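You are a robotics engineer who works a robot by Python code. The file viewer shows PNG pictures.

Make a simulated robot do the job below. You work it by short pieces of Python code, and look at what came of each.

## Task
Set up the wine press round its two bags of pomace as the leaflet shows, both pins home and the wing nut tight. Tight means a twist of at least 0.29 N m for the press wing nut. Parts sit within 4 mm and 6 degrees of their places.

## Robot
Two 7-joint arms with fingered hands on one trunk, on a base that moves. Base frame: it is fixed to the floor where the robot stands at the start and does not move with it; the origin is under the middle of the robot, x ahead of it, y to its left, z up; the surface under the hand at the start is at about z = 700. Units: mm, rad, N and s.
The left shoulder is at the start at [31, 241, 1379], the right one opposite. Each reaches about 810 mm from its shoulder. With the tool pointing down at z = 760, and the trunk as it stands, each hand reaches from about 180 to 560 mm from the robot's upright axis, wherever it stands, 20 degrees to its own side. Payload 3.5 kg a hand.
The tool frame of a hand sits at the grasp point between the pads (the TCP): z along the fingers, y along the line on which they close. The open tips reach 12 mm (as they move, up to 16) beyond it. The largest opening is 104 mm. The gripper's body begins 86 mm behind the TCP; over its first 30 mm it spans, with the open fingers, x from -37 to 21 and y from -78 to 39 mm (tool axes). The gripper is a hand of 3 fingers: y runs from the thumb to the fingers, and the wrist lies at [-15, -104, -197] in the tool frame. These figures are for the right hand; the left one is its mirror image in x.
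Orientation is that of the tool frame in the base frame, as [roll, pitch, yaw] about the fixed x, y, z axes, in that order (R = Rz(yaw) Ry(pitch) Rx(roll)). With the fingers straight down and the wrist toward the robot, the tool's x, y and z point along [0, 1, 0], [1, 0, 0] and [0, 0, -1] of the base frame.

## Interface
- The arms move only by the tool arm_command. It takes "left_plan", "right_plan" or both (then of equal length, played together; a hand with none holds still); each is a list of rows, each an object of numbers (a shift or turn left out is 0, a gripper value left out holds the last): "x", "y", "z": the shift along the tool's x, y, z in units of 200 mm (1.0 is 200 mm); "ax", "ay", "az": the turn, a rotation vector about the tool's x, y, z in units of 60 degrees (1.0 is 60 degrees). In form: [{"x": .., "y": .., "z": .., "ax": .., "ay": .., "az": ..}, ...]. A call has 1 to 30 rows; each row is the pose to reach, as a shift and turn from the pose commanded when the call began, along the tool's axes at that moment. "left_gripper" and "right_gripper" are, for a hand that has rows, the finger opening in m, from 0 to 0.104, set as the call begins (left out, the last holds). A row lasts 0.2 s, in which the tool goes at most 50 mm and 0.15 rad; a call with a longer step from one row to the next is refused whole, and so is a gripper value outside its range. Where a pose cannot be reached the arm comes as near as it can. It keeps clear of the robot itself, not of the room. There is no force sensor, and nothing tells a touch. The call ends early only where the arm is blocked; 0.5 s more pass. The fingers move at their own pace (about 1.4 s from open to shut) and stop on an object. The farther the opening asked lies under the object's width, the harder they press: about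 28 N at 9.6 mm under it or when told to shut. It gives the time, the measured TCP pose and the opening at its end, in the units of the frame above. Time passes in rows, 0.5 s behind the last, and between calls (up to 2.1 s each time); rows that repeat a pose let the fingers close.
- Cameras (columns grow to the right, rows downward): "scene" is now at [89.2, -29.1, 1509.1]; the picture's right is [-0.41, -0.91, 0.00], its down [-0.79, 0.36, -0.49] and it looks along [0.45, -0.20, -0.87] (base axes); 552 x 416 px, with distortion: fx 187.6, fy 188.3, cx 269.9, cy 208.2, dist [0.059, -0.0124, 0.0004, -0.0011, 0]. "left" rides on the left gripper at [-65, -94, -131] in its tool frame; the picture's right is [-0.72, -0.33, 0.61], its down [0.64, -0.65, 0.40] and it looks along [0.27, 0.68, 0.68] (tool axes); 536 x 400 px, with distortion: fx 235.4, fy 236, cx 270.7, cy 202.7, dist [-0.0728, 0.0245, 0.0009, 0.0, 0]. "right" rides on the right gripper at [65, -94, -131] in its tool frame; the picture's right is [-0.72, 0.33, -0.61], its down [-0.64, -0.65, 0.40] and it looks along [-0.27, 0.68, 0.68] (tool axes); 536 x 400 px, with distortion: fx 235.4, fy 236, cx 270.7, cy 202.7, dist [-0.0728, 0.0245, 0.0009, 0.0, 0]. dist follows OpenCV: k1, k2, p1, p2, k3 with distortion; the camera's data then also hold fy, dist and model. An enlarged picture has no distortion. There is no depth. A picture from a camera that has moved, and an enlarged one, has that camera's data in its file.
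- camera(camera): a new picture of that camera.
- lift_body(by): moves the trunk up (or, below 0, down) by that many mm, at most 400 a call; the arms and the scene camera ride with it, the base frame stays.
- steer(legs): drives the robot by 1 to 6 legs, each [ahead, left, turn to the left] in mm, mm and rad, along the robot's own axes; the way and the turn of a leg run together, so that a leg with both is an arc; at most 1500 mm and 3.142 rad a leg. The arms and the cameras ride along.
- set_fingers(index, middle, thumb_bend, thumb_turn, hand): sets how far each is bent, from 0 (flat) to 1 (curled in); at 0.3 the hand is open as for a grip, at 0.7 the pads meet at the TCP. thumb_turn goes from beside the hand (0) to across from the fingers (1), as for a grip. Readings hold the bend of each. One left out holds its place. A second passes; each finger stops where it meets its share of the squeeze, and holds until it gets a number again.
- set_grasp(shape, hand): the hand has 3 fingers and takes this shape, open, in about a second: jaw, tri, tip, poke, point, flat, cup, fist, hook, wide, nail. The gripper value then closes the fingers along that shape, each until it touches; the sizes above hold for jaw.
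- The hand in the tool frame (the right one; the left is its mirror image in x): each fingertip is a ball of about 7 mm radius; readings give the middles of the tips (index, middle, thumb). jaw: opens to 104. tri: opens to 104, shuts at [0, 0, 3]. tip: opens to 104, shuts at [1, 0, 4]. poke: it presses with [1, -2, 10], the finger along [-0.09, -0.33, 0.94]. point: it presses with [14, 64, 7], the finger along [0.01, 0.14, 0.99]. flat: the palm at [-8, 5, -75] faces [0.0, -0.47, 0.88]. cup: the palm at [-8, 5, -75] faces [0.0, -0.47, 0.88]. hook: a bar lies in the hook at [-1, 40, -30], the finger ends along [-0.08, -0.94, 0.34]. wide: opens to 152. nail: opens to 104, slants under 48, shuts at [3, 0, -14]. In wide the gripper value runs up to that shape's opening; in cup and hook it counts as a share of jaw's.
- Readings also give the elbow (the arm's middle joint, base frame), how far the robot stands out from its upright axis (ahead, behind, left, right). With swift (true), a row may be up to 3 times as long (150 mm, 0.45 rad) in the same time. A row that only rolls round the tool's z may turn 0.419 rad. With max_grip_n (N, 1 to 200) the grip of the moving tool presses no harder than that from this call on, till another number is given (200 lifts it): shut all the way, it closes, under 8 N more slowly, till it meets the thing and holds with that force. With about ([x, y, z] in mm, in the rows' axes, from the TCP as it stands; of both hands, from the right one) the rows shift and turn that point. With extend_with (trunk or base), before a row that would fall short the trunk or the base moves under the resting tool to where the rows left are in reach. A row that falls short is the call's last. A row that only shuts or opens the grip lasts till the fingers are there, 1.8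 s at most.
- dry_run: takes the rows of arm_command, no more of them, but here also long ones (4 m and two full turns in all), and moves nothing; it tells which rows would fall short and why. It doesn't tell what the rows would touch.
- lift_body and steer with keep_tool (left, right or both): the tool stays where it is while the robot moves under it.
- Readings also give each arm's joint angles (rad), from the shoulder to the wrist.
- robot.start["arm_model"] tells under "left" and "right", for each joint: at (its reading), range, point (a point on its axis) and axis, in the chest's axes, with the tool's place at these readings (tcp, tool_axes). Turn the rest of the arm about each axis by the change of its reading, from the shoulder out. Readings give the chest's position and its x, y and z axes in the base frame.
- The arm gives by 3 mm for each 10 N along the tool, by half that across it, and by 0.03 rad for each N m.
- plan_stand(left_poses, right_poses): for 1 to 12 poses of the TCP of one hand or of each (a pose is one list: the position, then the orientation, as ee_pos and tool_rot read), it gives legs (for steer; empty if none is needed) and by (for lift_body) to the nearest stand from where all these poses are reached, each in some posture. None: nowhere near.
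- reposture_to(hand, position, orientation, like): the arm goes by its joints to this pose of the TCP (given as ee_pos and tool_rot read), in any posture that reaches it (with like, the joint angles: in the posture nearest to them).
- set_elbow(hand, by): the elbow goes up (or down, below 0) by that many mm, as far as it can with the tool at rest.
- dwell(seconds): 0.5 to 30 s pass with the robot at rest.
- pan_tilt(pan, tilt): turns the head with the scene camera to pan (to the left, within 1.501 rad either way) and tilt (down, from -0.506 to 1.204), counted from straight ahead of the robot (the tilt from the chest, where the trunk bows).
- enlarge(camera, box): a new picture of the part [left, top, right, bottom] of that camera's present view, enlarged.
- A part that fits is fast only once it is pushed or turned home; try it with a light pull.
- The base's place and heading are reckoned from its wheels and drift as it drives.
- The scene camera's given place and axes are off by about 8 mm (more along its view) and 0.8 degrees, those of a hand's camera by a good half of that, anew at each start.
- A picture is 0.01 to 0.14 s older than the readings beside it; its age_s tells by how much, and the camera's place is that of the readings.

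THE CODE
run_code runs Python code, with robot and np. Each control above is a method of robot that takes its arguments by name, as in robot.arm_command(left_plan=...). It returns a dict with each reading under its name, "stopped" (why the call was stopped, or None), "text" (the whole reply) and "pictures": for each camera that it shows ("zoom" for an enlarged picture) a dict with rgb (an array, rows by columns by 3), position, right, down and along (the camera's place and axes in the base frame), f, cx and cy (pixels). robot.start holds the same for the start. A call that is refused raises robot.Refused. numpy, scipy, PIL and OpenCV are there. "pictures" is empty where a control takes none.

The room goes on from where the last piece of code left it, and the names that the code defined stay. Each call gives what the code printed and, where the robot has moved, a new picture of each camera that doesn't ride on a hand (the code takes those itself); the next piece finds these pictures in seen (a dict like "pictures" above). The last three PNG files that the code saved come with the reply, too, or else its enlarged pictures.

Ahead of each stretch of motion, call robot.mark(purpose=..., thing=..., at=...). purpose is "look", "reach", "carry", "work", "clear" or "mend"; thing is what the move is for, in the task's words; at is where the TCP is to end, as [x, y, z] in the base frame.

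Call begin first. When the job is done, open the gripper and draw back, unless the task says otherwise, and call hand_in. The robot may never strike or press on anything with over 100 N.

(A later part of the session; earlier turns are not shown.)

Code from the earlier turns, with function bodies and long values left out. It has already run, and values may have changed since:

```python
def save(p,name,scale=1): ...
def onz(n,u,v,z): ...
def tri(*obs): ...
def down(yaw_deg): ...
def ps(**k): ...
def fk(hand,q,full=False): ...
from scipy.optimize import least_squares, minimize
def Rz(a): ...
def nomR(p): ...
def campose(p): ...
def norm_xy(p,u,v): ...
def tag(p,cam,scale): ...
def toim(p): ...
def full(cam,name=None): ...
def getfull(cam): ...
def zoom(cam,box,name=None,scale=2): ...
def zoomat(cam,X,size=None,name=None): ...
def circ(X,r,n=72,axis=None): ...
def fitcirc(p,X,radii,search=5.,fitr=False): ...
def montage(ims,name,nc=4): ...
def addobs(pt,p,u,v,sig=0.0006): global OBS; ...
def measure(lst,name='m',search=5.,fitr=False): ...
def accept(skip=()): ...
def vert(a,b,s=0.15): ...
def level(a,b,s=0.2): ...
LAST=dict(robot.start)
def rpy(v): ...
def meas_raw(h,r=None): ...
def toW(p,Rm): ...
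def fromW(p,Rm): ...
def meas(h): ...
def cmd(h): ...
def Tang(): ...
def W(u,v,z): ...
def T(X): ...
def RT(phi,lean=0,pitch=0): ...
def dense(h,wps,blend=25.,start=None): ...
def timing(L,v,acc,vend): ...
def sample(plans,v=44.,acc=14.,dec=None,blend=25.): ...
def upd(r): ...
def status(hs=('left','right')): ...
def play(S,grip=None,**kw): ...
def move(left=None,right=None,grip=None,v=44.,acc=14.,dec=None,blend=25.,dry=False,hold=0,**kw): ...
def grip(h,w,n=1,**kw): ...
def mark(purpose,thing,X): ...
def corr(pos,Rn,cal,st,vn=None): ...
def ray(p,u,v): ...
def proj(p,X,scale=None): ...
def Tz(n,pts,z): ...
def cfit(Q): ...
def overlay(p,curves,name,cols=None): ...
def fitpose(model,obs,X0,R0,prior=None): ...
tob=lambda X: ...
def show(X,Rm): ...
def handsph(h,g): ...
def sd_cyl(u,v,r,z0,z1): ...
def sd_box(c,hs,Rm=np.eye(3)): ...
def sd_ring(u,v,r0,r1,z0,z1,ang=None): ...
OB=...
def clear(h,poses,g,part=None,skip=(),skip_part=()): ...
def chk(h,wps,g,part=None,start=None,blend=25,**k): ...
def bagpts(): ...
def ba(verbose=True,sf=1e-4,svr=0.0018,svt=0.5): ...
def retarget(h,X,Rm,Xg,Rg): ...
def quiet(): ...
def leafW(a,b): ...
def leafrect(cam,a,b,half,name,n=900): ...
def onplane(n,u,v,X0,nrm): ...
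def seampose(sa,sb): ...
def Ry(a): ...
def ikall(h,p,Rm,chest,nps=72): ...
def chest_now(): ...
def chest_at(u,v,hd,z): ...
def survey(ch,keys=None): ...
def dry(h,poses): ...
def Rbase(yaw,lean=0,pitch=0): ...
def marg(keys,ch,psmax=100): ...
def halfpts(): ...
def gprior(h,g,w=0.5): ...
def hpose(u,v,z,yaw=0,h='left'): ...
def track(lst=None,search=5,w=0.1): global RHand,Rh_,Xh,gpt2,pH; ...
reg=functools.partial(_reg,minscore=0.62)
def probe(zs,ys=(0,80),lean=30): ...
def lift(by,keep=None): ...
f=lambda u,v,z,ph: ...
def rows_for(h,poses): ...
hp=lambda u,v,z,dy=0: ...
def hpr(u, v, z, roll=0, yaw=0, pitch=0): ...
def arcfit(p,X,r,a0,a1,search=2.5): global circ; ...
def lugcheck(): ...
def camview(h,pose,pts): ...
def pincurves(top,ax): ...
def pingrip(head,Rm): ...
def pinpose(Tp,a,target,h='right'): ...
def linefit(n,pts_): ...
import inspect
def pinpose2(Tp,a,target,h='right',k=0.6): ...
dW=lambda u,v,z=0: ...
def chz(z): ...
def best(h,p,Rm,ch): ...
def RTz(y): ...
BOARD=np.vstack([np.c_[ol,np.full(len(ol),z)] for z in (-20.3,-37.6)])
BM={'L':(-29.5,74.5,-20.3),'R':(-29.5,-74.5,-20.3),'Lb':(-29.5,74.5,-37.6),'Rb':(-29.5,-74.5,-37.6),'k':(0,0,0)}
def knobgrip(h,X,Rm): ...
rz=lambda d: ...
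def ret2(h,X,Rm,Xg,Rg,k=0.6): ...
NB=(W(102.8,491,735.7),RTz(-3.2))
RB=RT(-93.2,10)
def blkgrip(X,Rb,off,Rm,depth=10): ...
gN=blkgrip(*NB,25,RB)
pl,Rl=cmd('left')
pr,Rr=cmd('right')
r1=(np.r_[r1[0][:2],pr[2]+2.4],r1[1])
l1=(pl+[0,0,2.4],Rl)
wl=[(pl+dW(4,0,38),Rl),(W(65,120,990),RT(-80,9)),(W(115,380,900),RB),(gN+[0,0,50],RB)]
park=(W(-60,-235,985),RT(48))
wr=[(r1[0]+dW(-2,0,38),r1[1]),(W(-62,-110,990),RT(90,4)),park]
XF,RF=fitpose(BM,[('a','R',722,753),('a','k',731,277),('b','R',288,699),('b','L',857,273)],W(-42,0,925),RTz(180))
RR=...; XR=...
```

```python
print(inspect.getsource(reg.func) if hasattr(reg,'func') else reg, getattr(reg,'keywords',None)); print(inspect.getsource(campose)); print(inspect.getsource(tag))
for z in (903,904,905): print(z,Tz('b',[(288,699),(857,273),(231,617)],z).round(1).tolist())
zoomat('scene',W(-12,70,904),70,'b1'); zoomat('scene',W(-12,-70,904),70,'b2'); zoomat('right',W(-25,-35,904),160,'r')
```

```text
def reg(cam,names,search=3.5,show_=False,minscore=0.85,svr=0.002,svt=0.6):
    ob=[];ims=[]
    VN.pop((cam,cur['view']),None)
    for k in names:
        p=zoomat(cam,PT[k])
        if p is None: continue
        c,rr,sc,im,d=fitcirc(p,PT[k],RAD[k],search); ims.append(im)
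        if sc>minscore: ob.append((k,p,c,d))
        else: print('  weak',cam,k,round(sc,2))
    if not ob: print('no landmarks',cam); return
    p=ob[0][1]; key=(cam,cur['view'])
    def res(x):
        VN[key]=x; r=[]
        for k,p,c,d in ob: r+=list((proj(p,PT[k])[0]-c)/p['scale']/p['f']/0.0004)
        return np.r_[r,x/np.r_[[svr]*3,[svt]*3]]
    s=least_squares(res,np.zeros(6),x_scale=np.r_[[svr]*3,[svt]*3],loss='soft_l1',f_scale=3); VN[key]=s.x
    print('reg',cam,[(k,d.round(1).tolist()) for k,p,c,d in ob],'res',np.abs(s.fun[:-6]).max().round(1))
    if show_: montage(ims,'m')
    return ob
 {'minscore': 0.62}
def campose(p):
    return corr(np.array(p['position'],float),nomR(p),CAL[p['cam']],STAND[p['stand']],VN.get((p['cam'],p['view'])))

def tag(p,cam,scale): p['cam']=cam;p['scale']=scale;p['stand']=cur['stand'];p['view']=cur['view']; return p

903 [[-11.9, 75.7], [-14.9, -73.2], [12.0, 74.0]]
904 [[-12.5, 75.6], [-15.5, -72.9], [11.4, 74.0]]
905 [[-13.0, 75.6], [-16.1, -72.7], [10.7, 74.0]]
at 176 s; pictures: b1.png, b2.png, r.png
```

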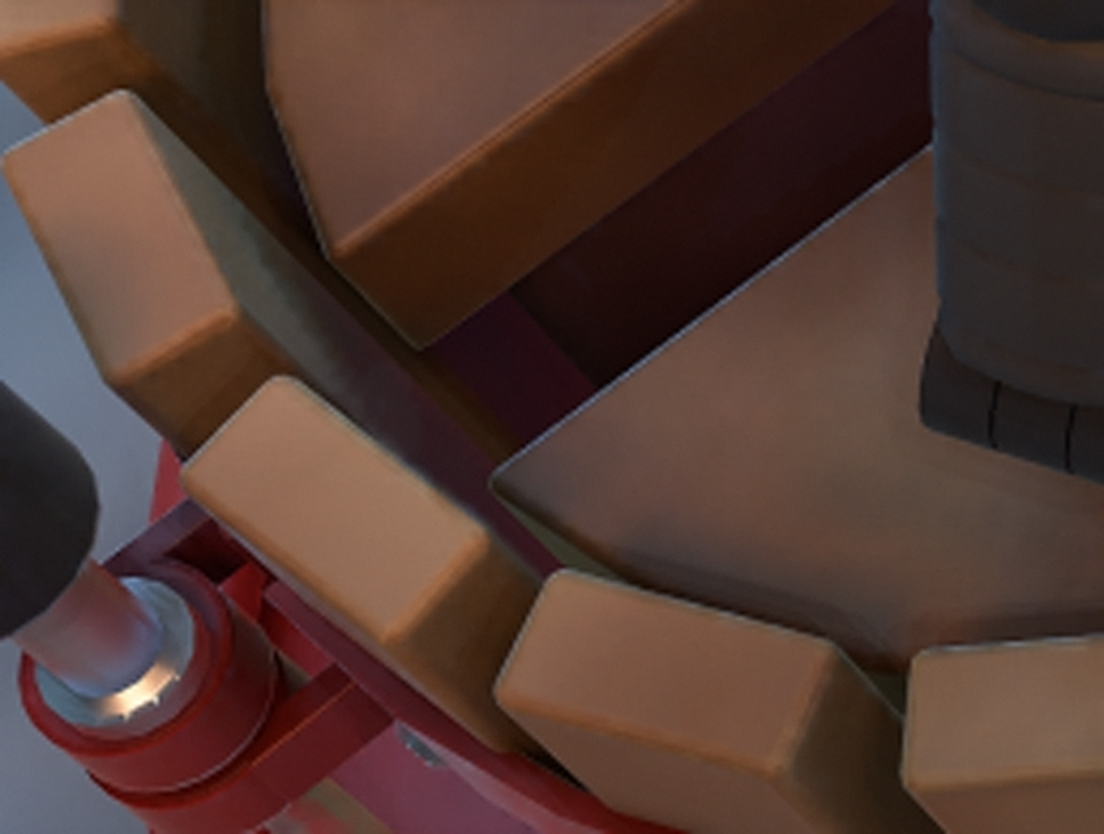

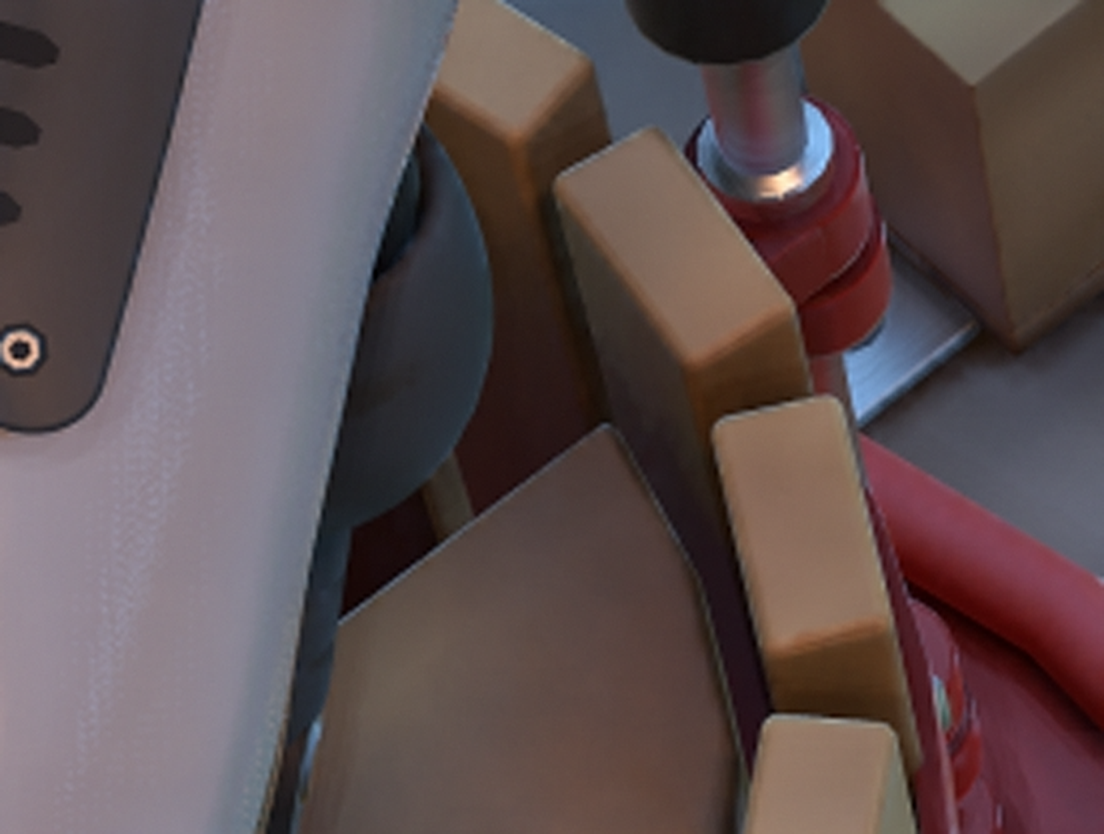

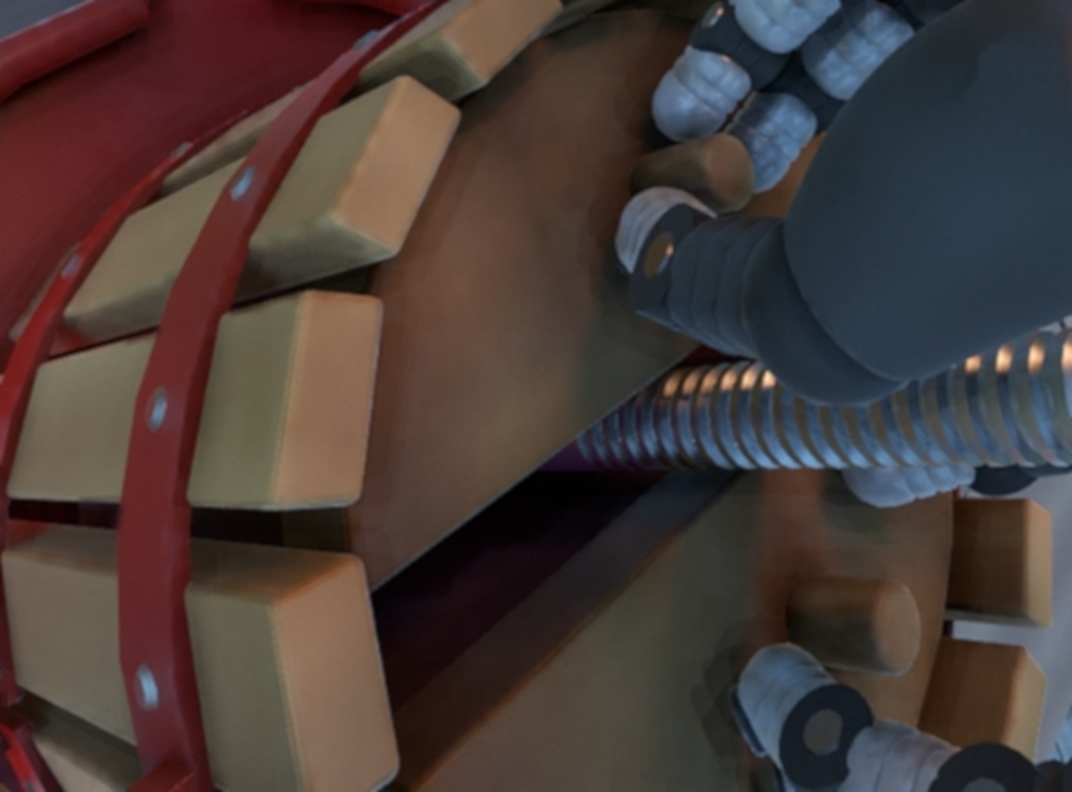

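```python
print('knobs in r',Tz('r',[(727,170),(896,624)],924.3).round(1).tolist(),'edge',Tz('r',[(372,592),(700,347)],904).round(1).tolist())
print('scene',Tz('b1',[(490,484),(333,258),(932,150)],904).round(1).tolist(),Tz('b2',[(607,424)],904).round(1).tolist())
def tips(h):
    p,Rm=meas(h); return T(np.array(LAST[h+'_fingertips'])@Rm.T+p)
print(tips('right').round(1), LAST['right_grip_width'])
```

```text
knobs in r [[-43.4, 1.0], [37.6, -1.1]] edge [[-15.1, -70.3], [-13.7, -1.1]]
scene [[-13.3, 76.3], [11.3, 74.6], [-14.0, 36.0]] [[-15.9, -73.0]]
[[-55.7   8.6 914.6]
 [-42.1  18.1 917.9]
 [-38.4 -10.9 917.7]] 26.1
at 176 s; pictures: none, as the robot has not moved
```

```python
pr,Rr=cmd('right')
mark('mend','front half-board',pr+dW(5,-2))
play({'right':[(pr+dW(2.5,-1),Rr),(pr+dW(5,-2),Rr)]})
print(tips('right').round(1))
zoomat('scene',W(0,0,910),240,'b'); zoomat('right',W(-25,-35,904),160,'r')
```

```text
EXTRA {"right joints allow a turn about the tool's z of": [2.618, -1.571]}
t 176.6 rows 2
right T [-38.3  -3.5 918.3] err [-2.1  1.4  0.7] [ 0.1   0.1  -0.04] grip 29.1 q [ 0.94  0.28 -0.94  1.69  1.5  -1.67 -1.34] elbow T [-215. -255. 1034.]
[[-54.6  12.7 912.5]
 [-40.1  21.9 916.8]
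 [-25.3 -22.3 914.7]]
at 177 s; pictures: scene, b.png, r.png
```

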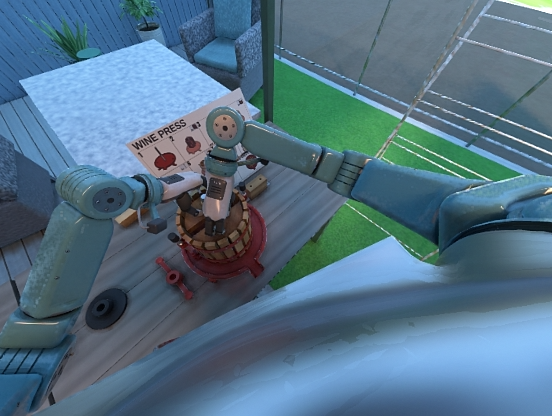

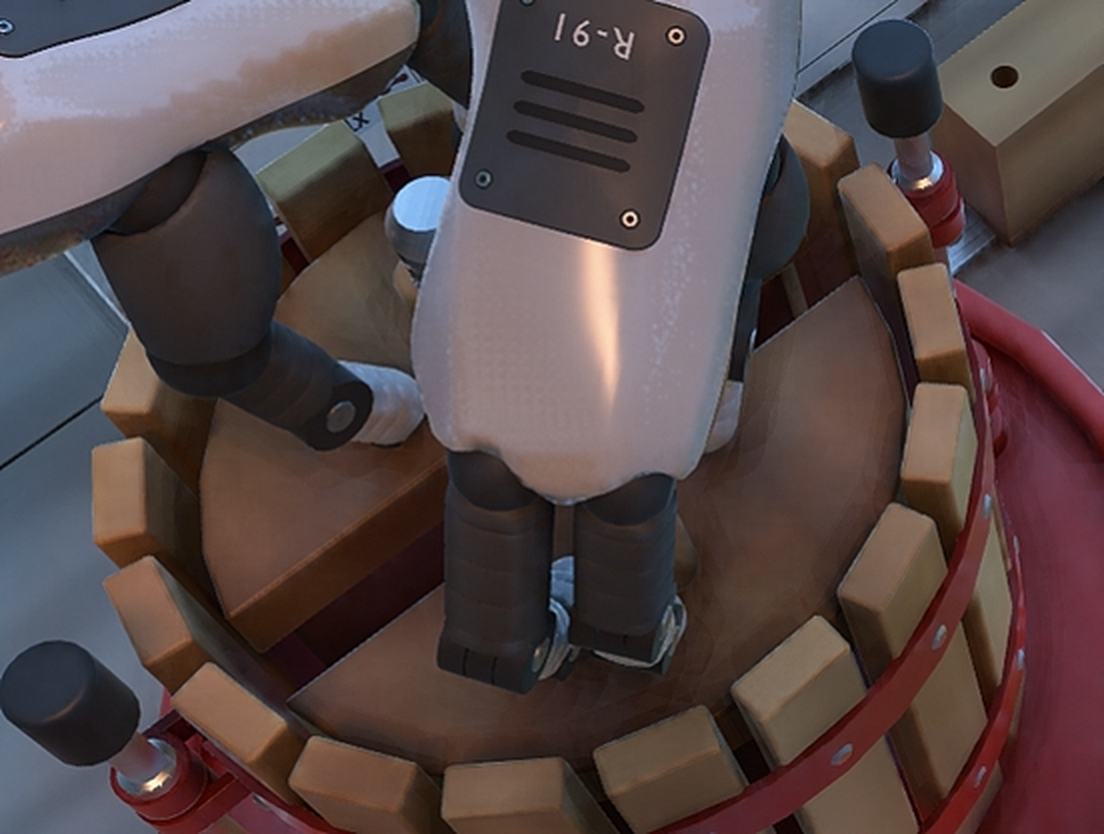

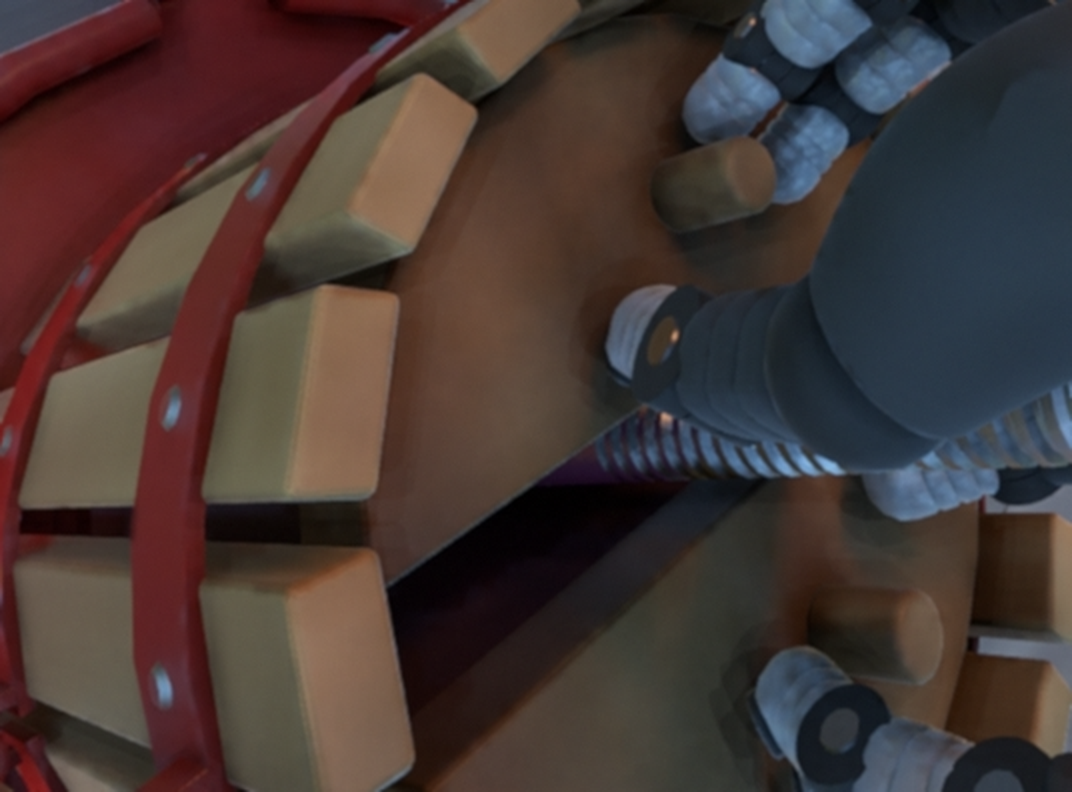

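```python
pr,Rr=cmd('right')
play({'right':[(pr+dW(-2.2,-5.8),Rr),(pr+dW(-0.3,-7.0),Rr),(pr+dW(1.6,-7.6),Rr)]})
print(tips('right').round(1))
zoomat('scene',W(0,0,910),240,'b'); zoomat('right',W(-25,-35,904),160,'r')
```

```text
EXTRA {"right joints allow a turn about the tool's z of": [2.793, -2.269]}
t 177.5 rows 3
right T [-36.9 -12.1 917.7] err [-2.3  0.4  0.1] [ 0.05  0.07 -0.05] grip 30.8 q [ 0.94  0.29 -0.94  1.68  1.5  -1.68 -1.36] elbow T [-217. -258. 1037.]
[[-53.2   4.  913.6]
 [-38.6  13.3 916.1]
 [-23.9 -31.  914.2]]
at 178 s; pictures: scene, b.png, r.png
```

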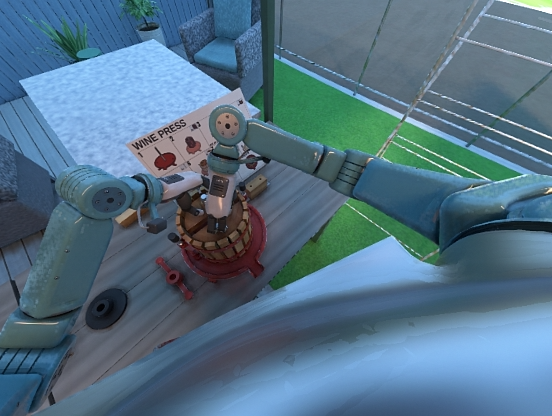

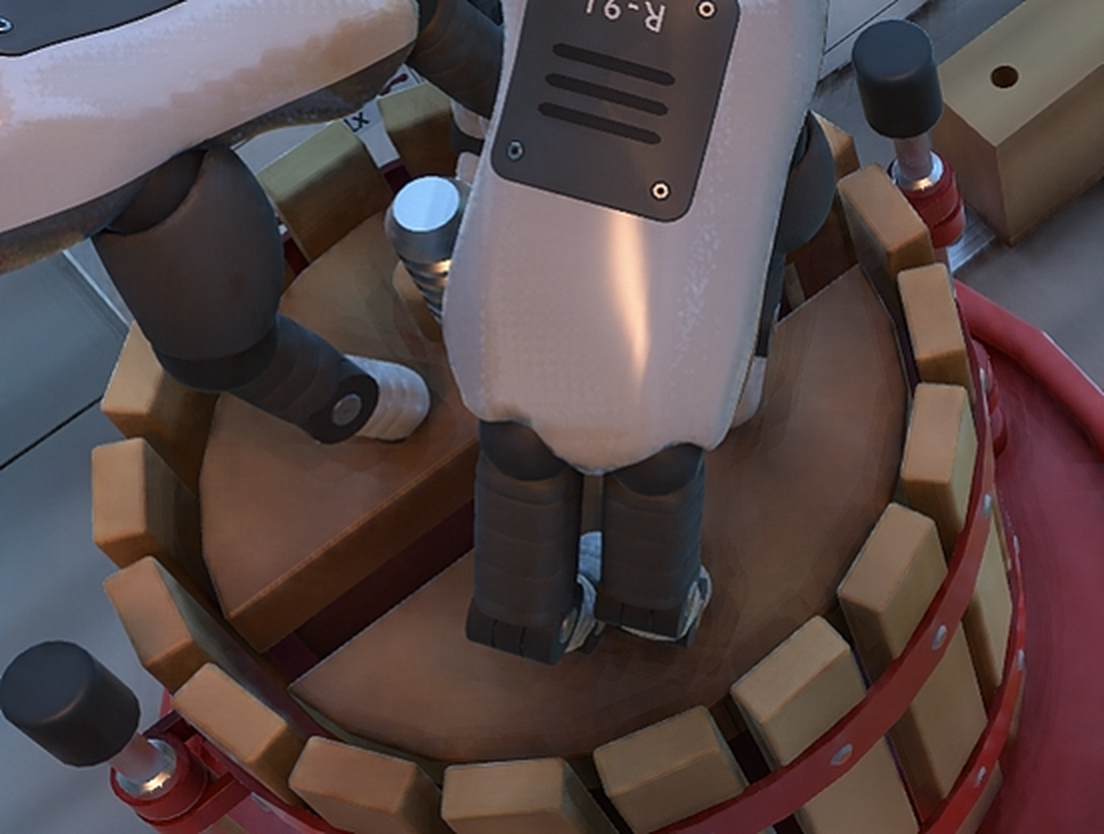

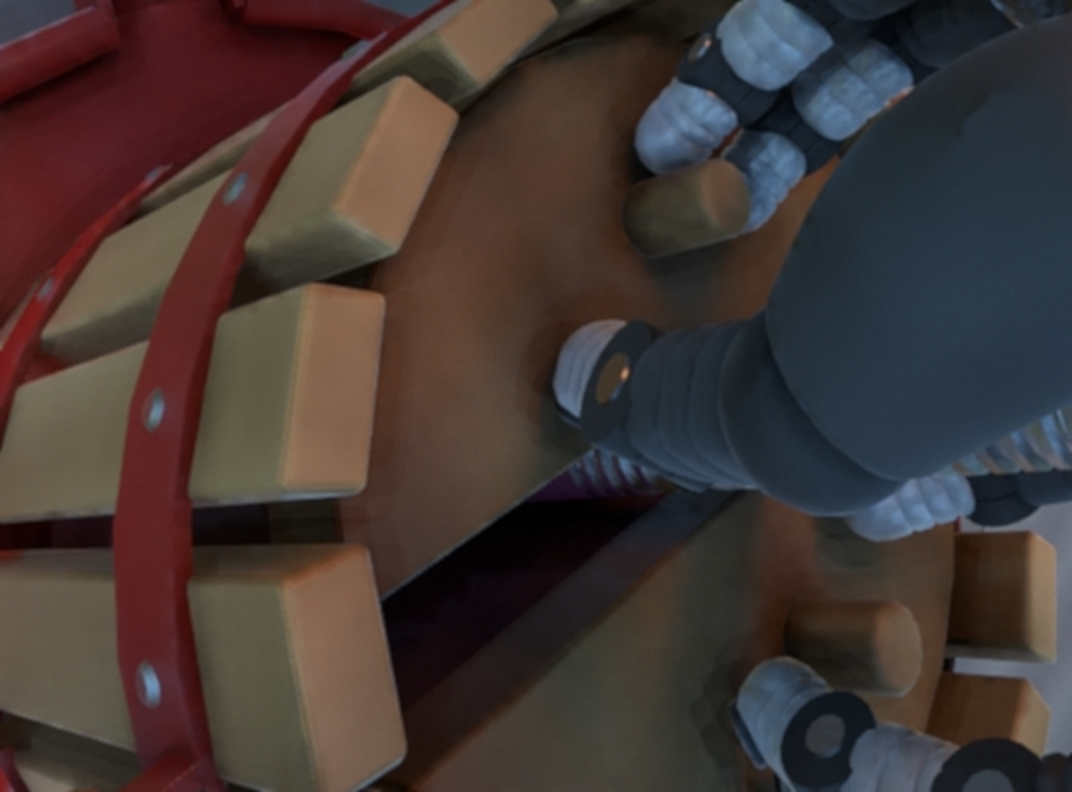

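```python
print(Tz('b',[(289,687),(859,265),(231,617)],904).round(1).tolist())
pl,Rl=cmd('left'); pr,Rr=cmd('right')
wl=[(pl+dW(3,0,38),Rl),(W(65,120,990),RT(-80,9)),(W(115,380,900),RB),(gN+[0,0,50],RB)]
wr=[(pr+dW(-5,7,38),Rr),(W(-62,-110,990),RT(90,4)),park]
mark('reach','near block',gN)
play({'left':[(pl+dW(0,0,3),Rl)],'right':[(pr+dW(-2,3,3),Rr)]},{'left':46}) if False else None
S=sample({'left':wl,'right':wr}); 
print([T(x[0]).round(1).tolist() for x in S['right'][:5]])
play(S)
zoomat('left',NB[0],200,'a'); zoomat('scene',W(0,0,910),240,'b'); zoomat('right',W(0,0,915),240,'r')
```

```text
[[-10.4, 73.9], [-14.2, -74.6], [11.3, 73.9]]
[[-35.4, -11.5, 923.4], [-37.2, -8.9, 937.6], [-41.4, -14.5, 957.5], [-45.3, -32.1, 964.3], [-49.5, -51.5, 970.7]]
EXTRA {"left joints allow a turn about the tool's z of": [0.524, -4.712], "right joints allow a turn about the tool's z of": [2.793, -2.967]}
t 181.3 rows 17
left T [128.4 488.8 779.9] err [ 0.1 -0.8  1.2] [-0.08  0.09 -0.27] grip 31.1 q [ 0.42  0.91 -0.11  0.84  1.53 -1.65 -1.77] elbow T [ -76.  526. 1051.]
right T [ -60.8 -233.9  984.2] err [-0.8  1.1 -0.8] [ 0.07 -0.14  0.32] grip 30.2 q [ 0.69  0.91 -0.41  2.02  1.47 -1.44 -0.48] elbow T [-371. -380. 1072.]
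at 181 s; pictures: scene, a.png, b.png, r.png
```

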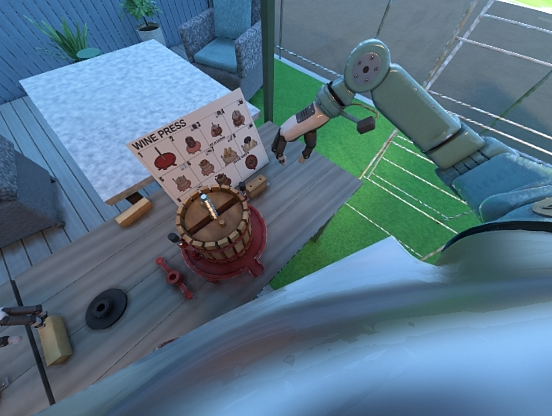

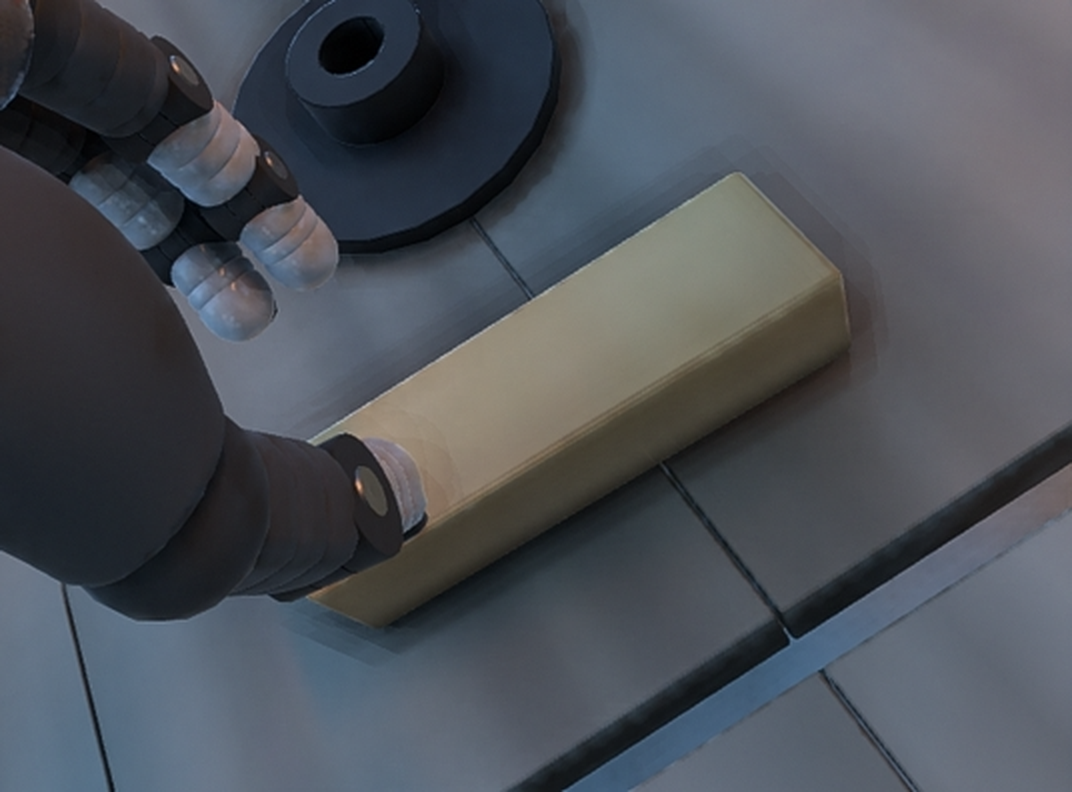

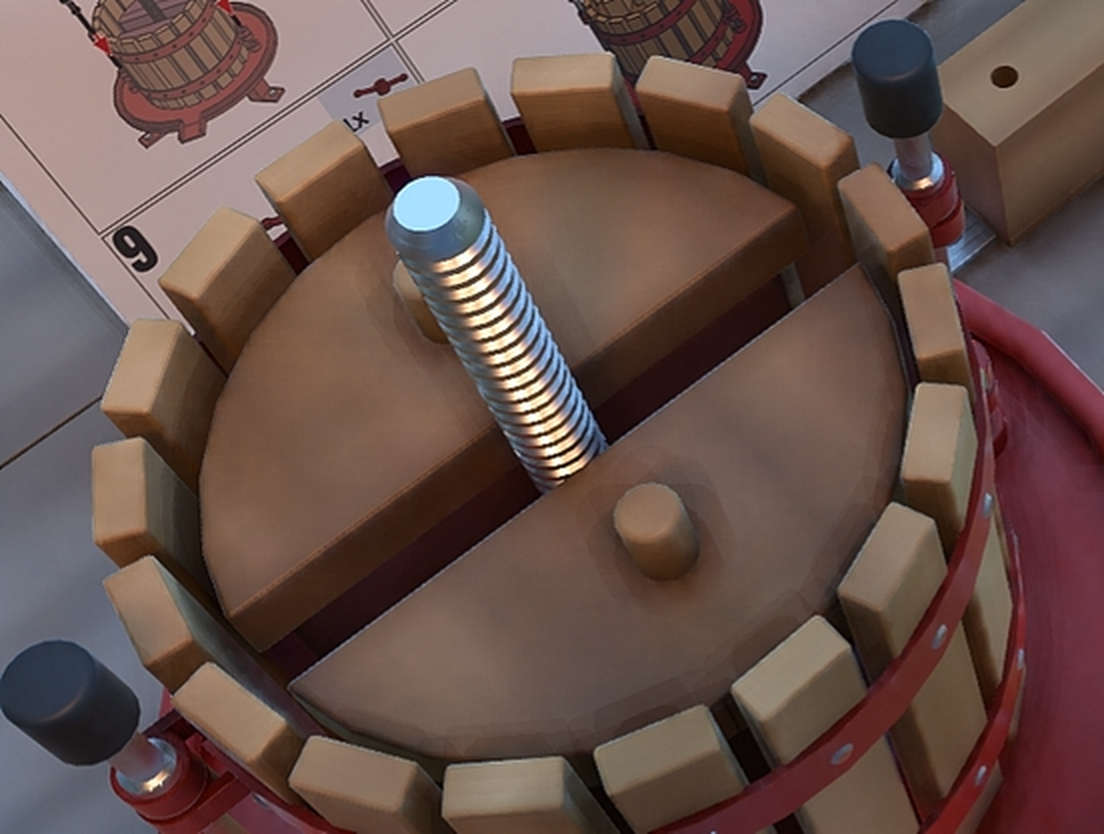

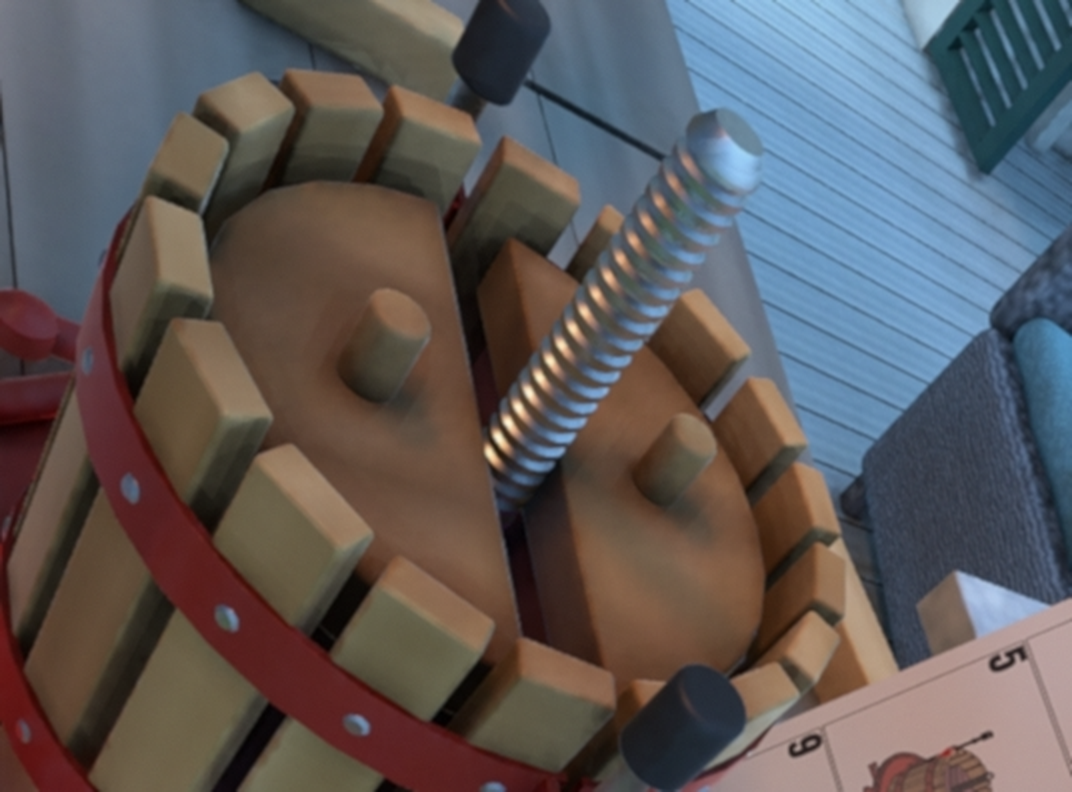

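```python
print('top r',T(tri(('r',739,135),('b',427,203))[0]).round(1))
XF,RF=fitpose(BM,[('b','R',289,687),('b','L',859,265),('b','k',648,513),('r','R',436,205),('r','k',402,315)],W(-42,0,925),RTz(180)); show(XF,RF)
XR,RR=fitpose(BM,[('b','L',231,617),('b','Lb',258,652),('b','R',797,208),('r','L',514,238),('r','Lb',478,290),('r','k',696,436)],W(42,0,925),RTz(0)); show(XR,RR)
print('bottom',Tz('a',[(850,349),(379,628)],702.3).round(1).tolist(),'plate',Tz('a',[(351,45)],729.1).round(1))
for z in (732,734,736,738): print(z,Tz('a',[(740,171),(841,273),(308,596),(310,440)],z).round(1).tolist())
zoomat('scene',NB[0],200,'nb'); zoomat('scene',W(325,170,720),200,'fb'); zoomat('scene',W(205,-215,770),260,'lf')
```

```text
top r [  0.3  -0.1 993.5]
fit rms 0.09
part T [-41.5   0.  924.7] rpy [ -0.5  -0.9 178.8]
fit rms 0.29
part T [ 39.   -0.8 924.4] rpy [-0.2  1.3 -1.7]
bottom [[45.4, 508.5], [160.3, 501.9]] plate [[ 87.3 375.6]]
732 [[41.9, 477.9], [43.5, 506.4], [162.0, 499.7], [147.6, 471.5]]
734 [[42.5, 479.0], [44.1, 507.2], [161.3, 500.5], [147.0, 472.7]]
736 [[43.0, 480.1], [44.6, 507.9], [160.6, 501.4], [146.5, 473.8]]
738 [[43.6, 481.2], [45.2, 508.7], [159.9, 502.3], [145.9, 475.0]]
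at 181 s; pictures: nb.png, fb.png, lf.png
```

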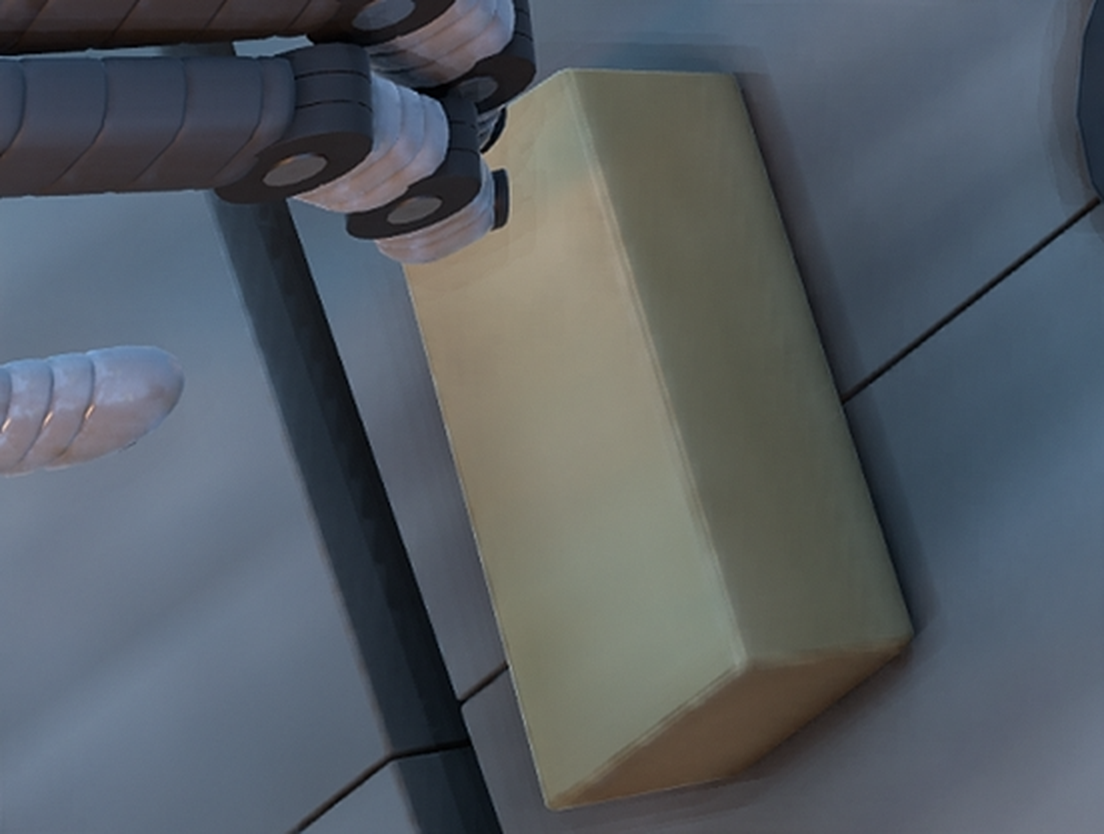

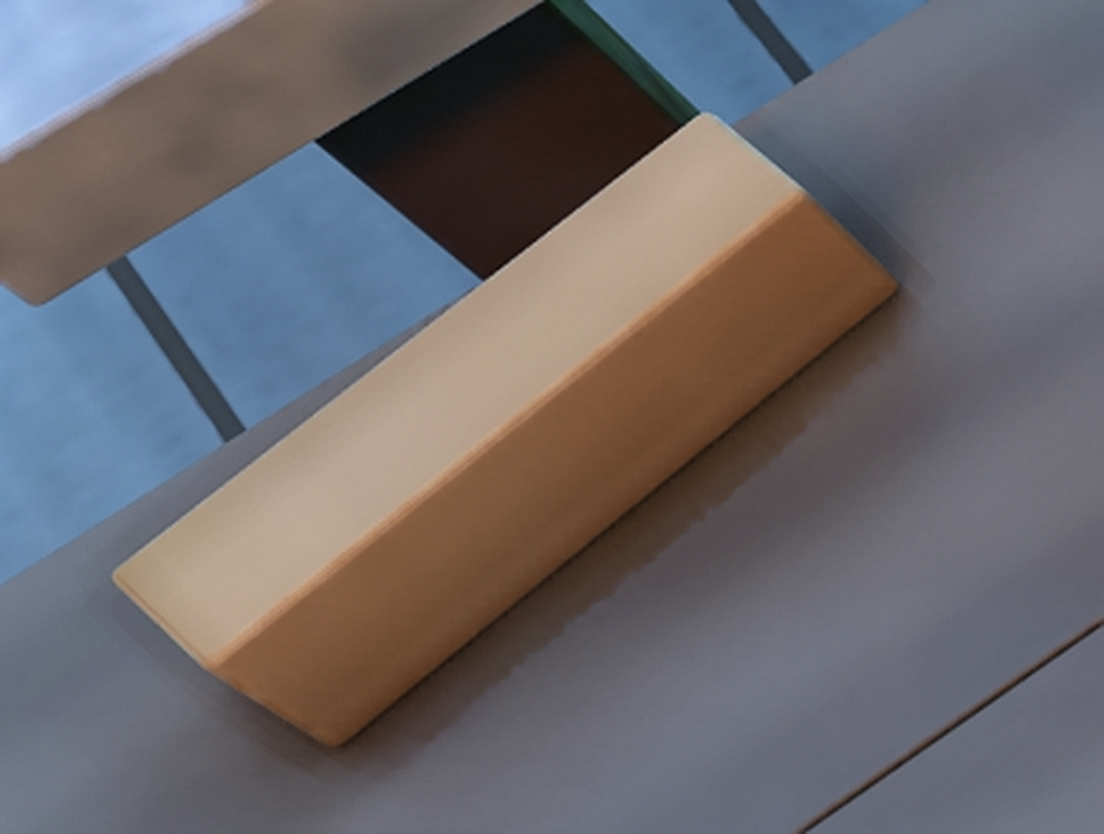

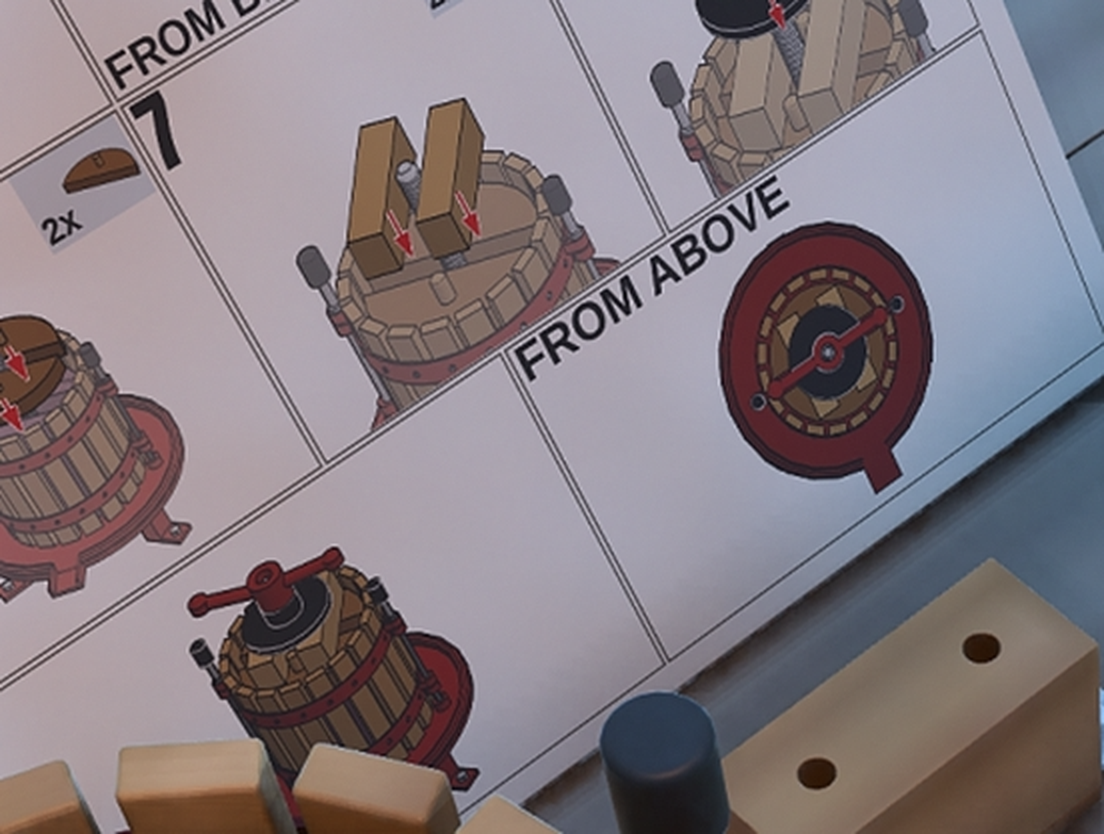

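```python
obsN=[('a',-1,-1,0,740,171),('a',-1,1,0,841,273),('a',-1,1,1,850,349),('a',1,1,1,379,628),('a',1,1,0,308,596),('nb',1,-1,0,570,69),('nb',1,-1,1,733,73),('nb',-1,-1,0,741,667),('nb',-1,-1,1,914,637),('nb',-1,1,0,549,810)]
obsF=[('fb',1,-1,0,111,577),('fb',1,1,0,212,668),('fb',1,1,1,336,748),('fb',-1,-1,0,706,111),('fb',-1,1,0,806,195),('fb',-1,1,1,900,288)]
def res(x):
    L,Wd,H=x[:3]; r=[]
    for ob,q in ((obsN,x[3:6]),(obsF,x[6:9])):
        for n,sx,sy,b,u,v in ob:
            o,d=ray(n,u,v); Y=W(q[0],q[1],702.3+H*(1-b))+RTz(q[2])@[sx*L/2,sy*Wd/2,0]-o; r+=list(Y-d*(Y@d))
    return r
s=least_squares(res,[118,28,34,103,491,-3,325,170,98]); print(s.x.round(1),np.sqrt(np.mean(s.fun**2)).round(2)); BLK=s.x
X=tri(('lf',827,352),('lf',827,352))[0] if False else None
o,d=ray('lf',827,352); tt=np.linspace(300,1000,7001); Q=T(o+tt[:,None]*d); k=np.argmin(np.abs(Q[:,0]-(167+(Q[:,2]-702)*149/261))); XL=o+tt[k]*d; print(T(XL))
zoomat('right',XL,90,'lr'); zoomat('scene',XL,90,'ls')
```

```text
[116.3  28.8  32.8 101.7 490.4  -3.4 327.1 173.8  98.5] 0.23
[ 192.44 -287.8   746.54]
at 181 s; pictures: lr.png, ls.png
```

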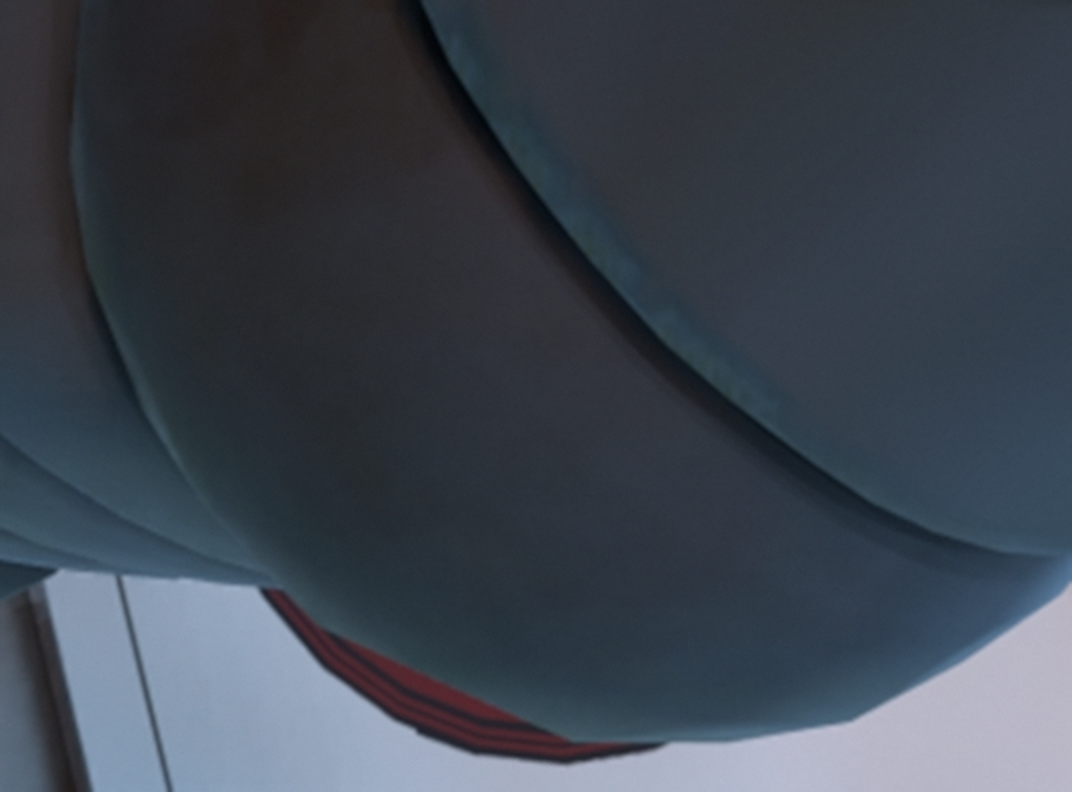

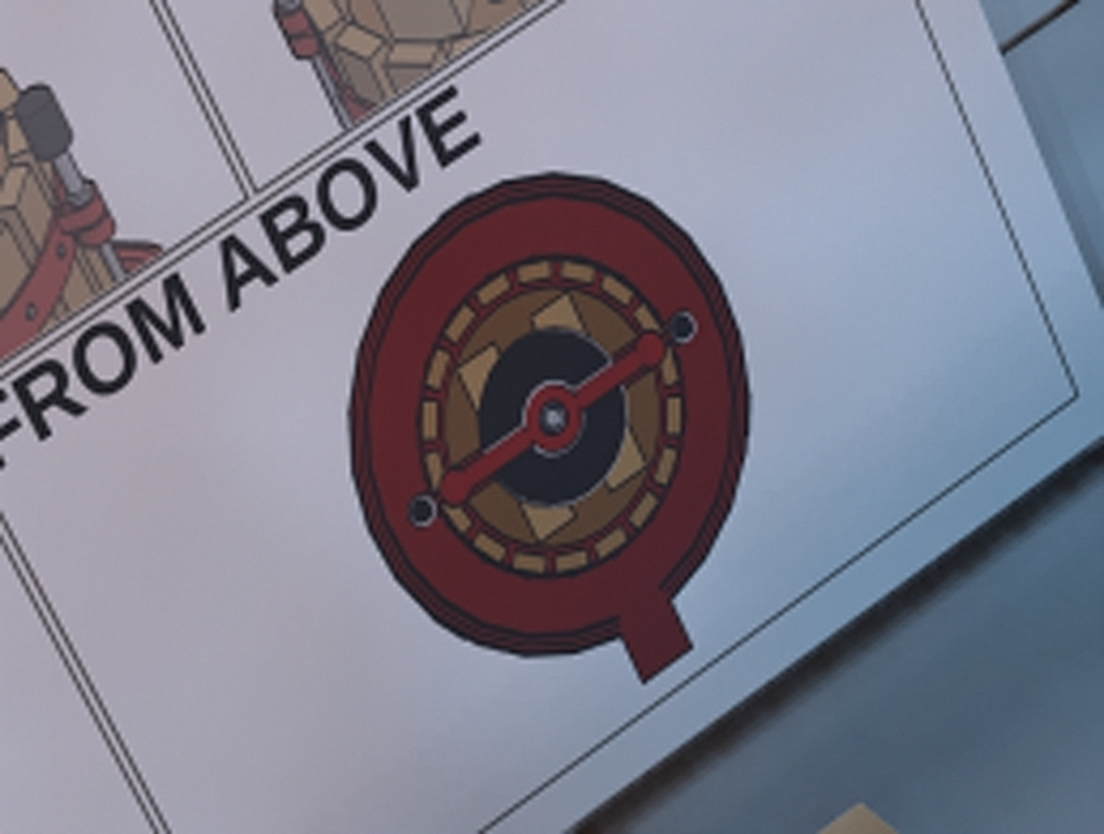

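```python
BL,BW,BH=117.0,29.5,33.2
NB=(W(101.7,490.4,702.3+BH),RTz(-3.4)); FB=(W(327.1,173.8,702.3+BH),RTz(98.5))
KM={(sx,sy,b):(sx*116.3/2,sy*28.8/2,-0.2-32.8*b) for sx in(-1,1) for sy in(-1,1) for b in(0,1)}
xs=np.linspace(-BL/2,BL/2,13)
BLOCK=np.array([(x,y,z) for x in xs for y in(-BW/2,BW/2) for z in(0,-BH)]+[(x,0,z) for x in(-BL/2,BL/2) for z in (0,-BH)])
RB=RT(-93.4,10); gN=blkgrip(*NB,24.5,RB,depth=11)
mark('reach','near block',gN)
move(left=[(gN,RB)],grip={'left':46},v=18,acc=6)
grip('left',0,max_grip_n=24)
print(LAST['left_fingertips'],tips('left').round(1))
zoomat('left',NB[0],200,'a'); zoomat('scene',NB[0],200,'nb')
```

```text
EXTRA {"left joints allow a turn about the tool's z of": [0.0, -4.189]}
t 182.9 rows 6
left T [126.6 488.2 727.2] err [-0.1 -0.7 -0.3] [-0.14  0.04 -0.06] grip 43.1 q [ 0.6   0.81 -0.2   0.48  1.43 -1.59 -1.99] elbow T [ -46.  494. 1046.]
EXTRA {"left joints allow a turn about the tool's z of": [0.0, -4.189]}
t 184.4 rows 1
left T [126.2 488.3 726.8] err [-0.5 -0.7 -0.7] [-0.03  0.03 -0.08] grip 24.7 q [ 0.6   0.81 -0.2   0.48  1.43 -1.58 -1.99] elbow T [ -46.  494. 1046.]
[[-4.7, 20.1, 4.4], [11.2, 20.9, 3.5], [-0.4, -18.5, 3.4]] [[119.6 468.5 723.3]
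 [135.4 466.8 721.4]
 [126.4 506.8 723.5]]
at 184 s; pictures: scene, a.png, nb.png
```

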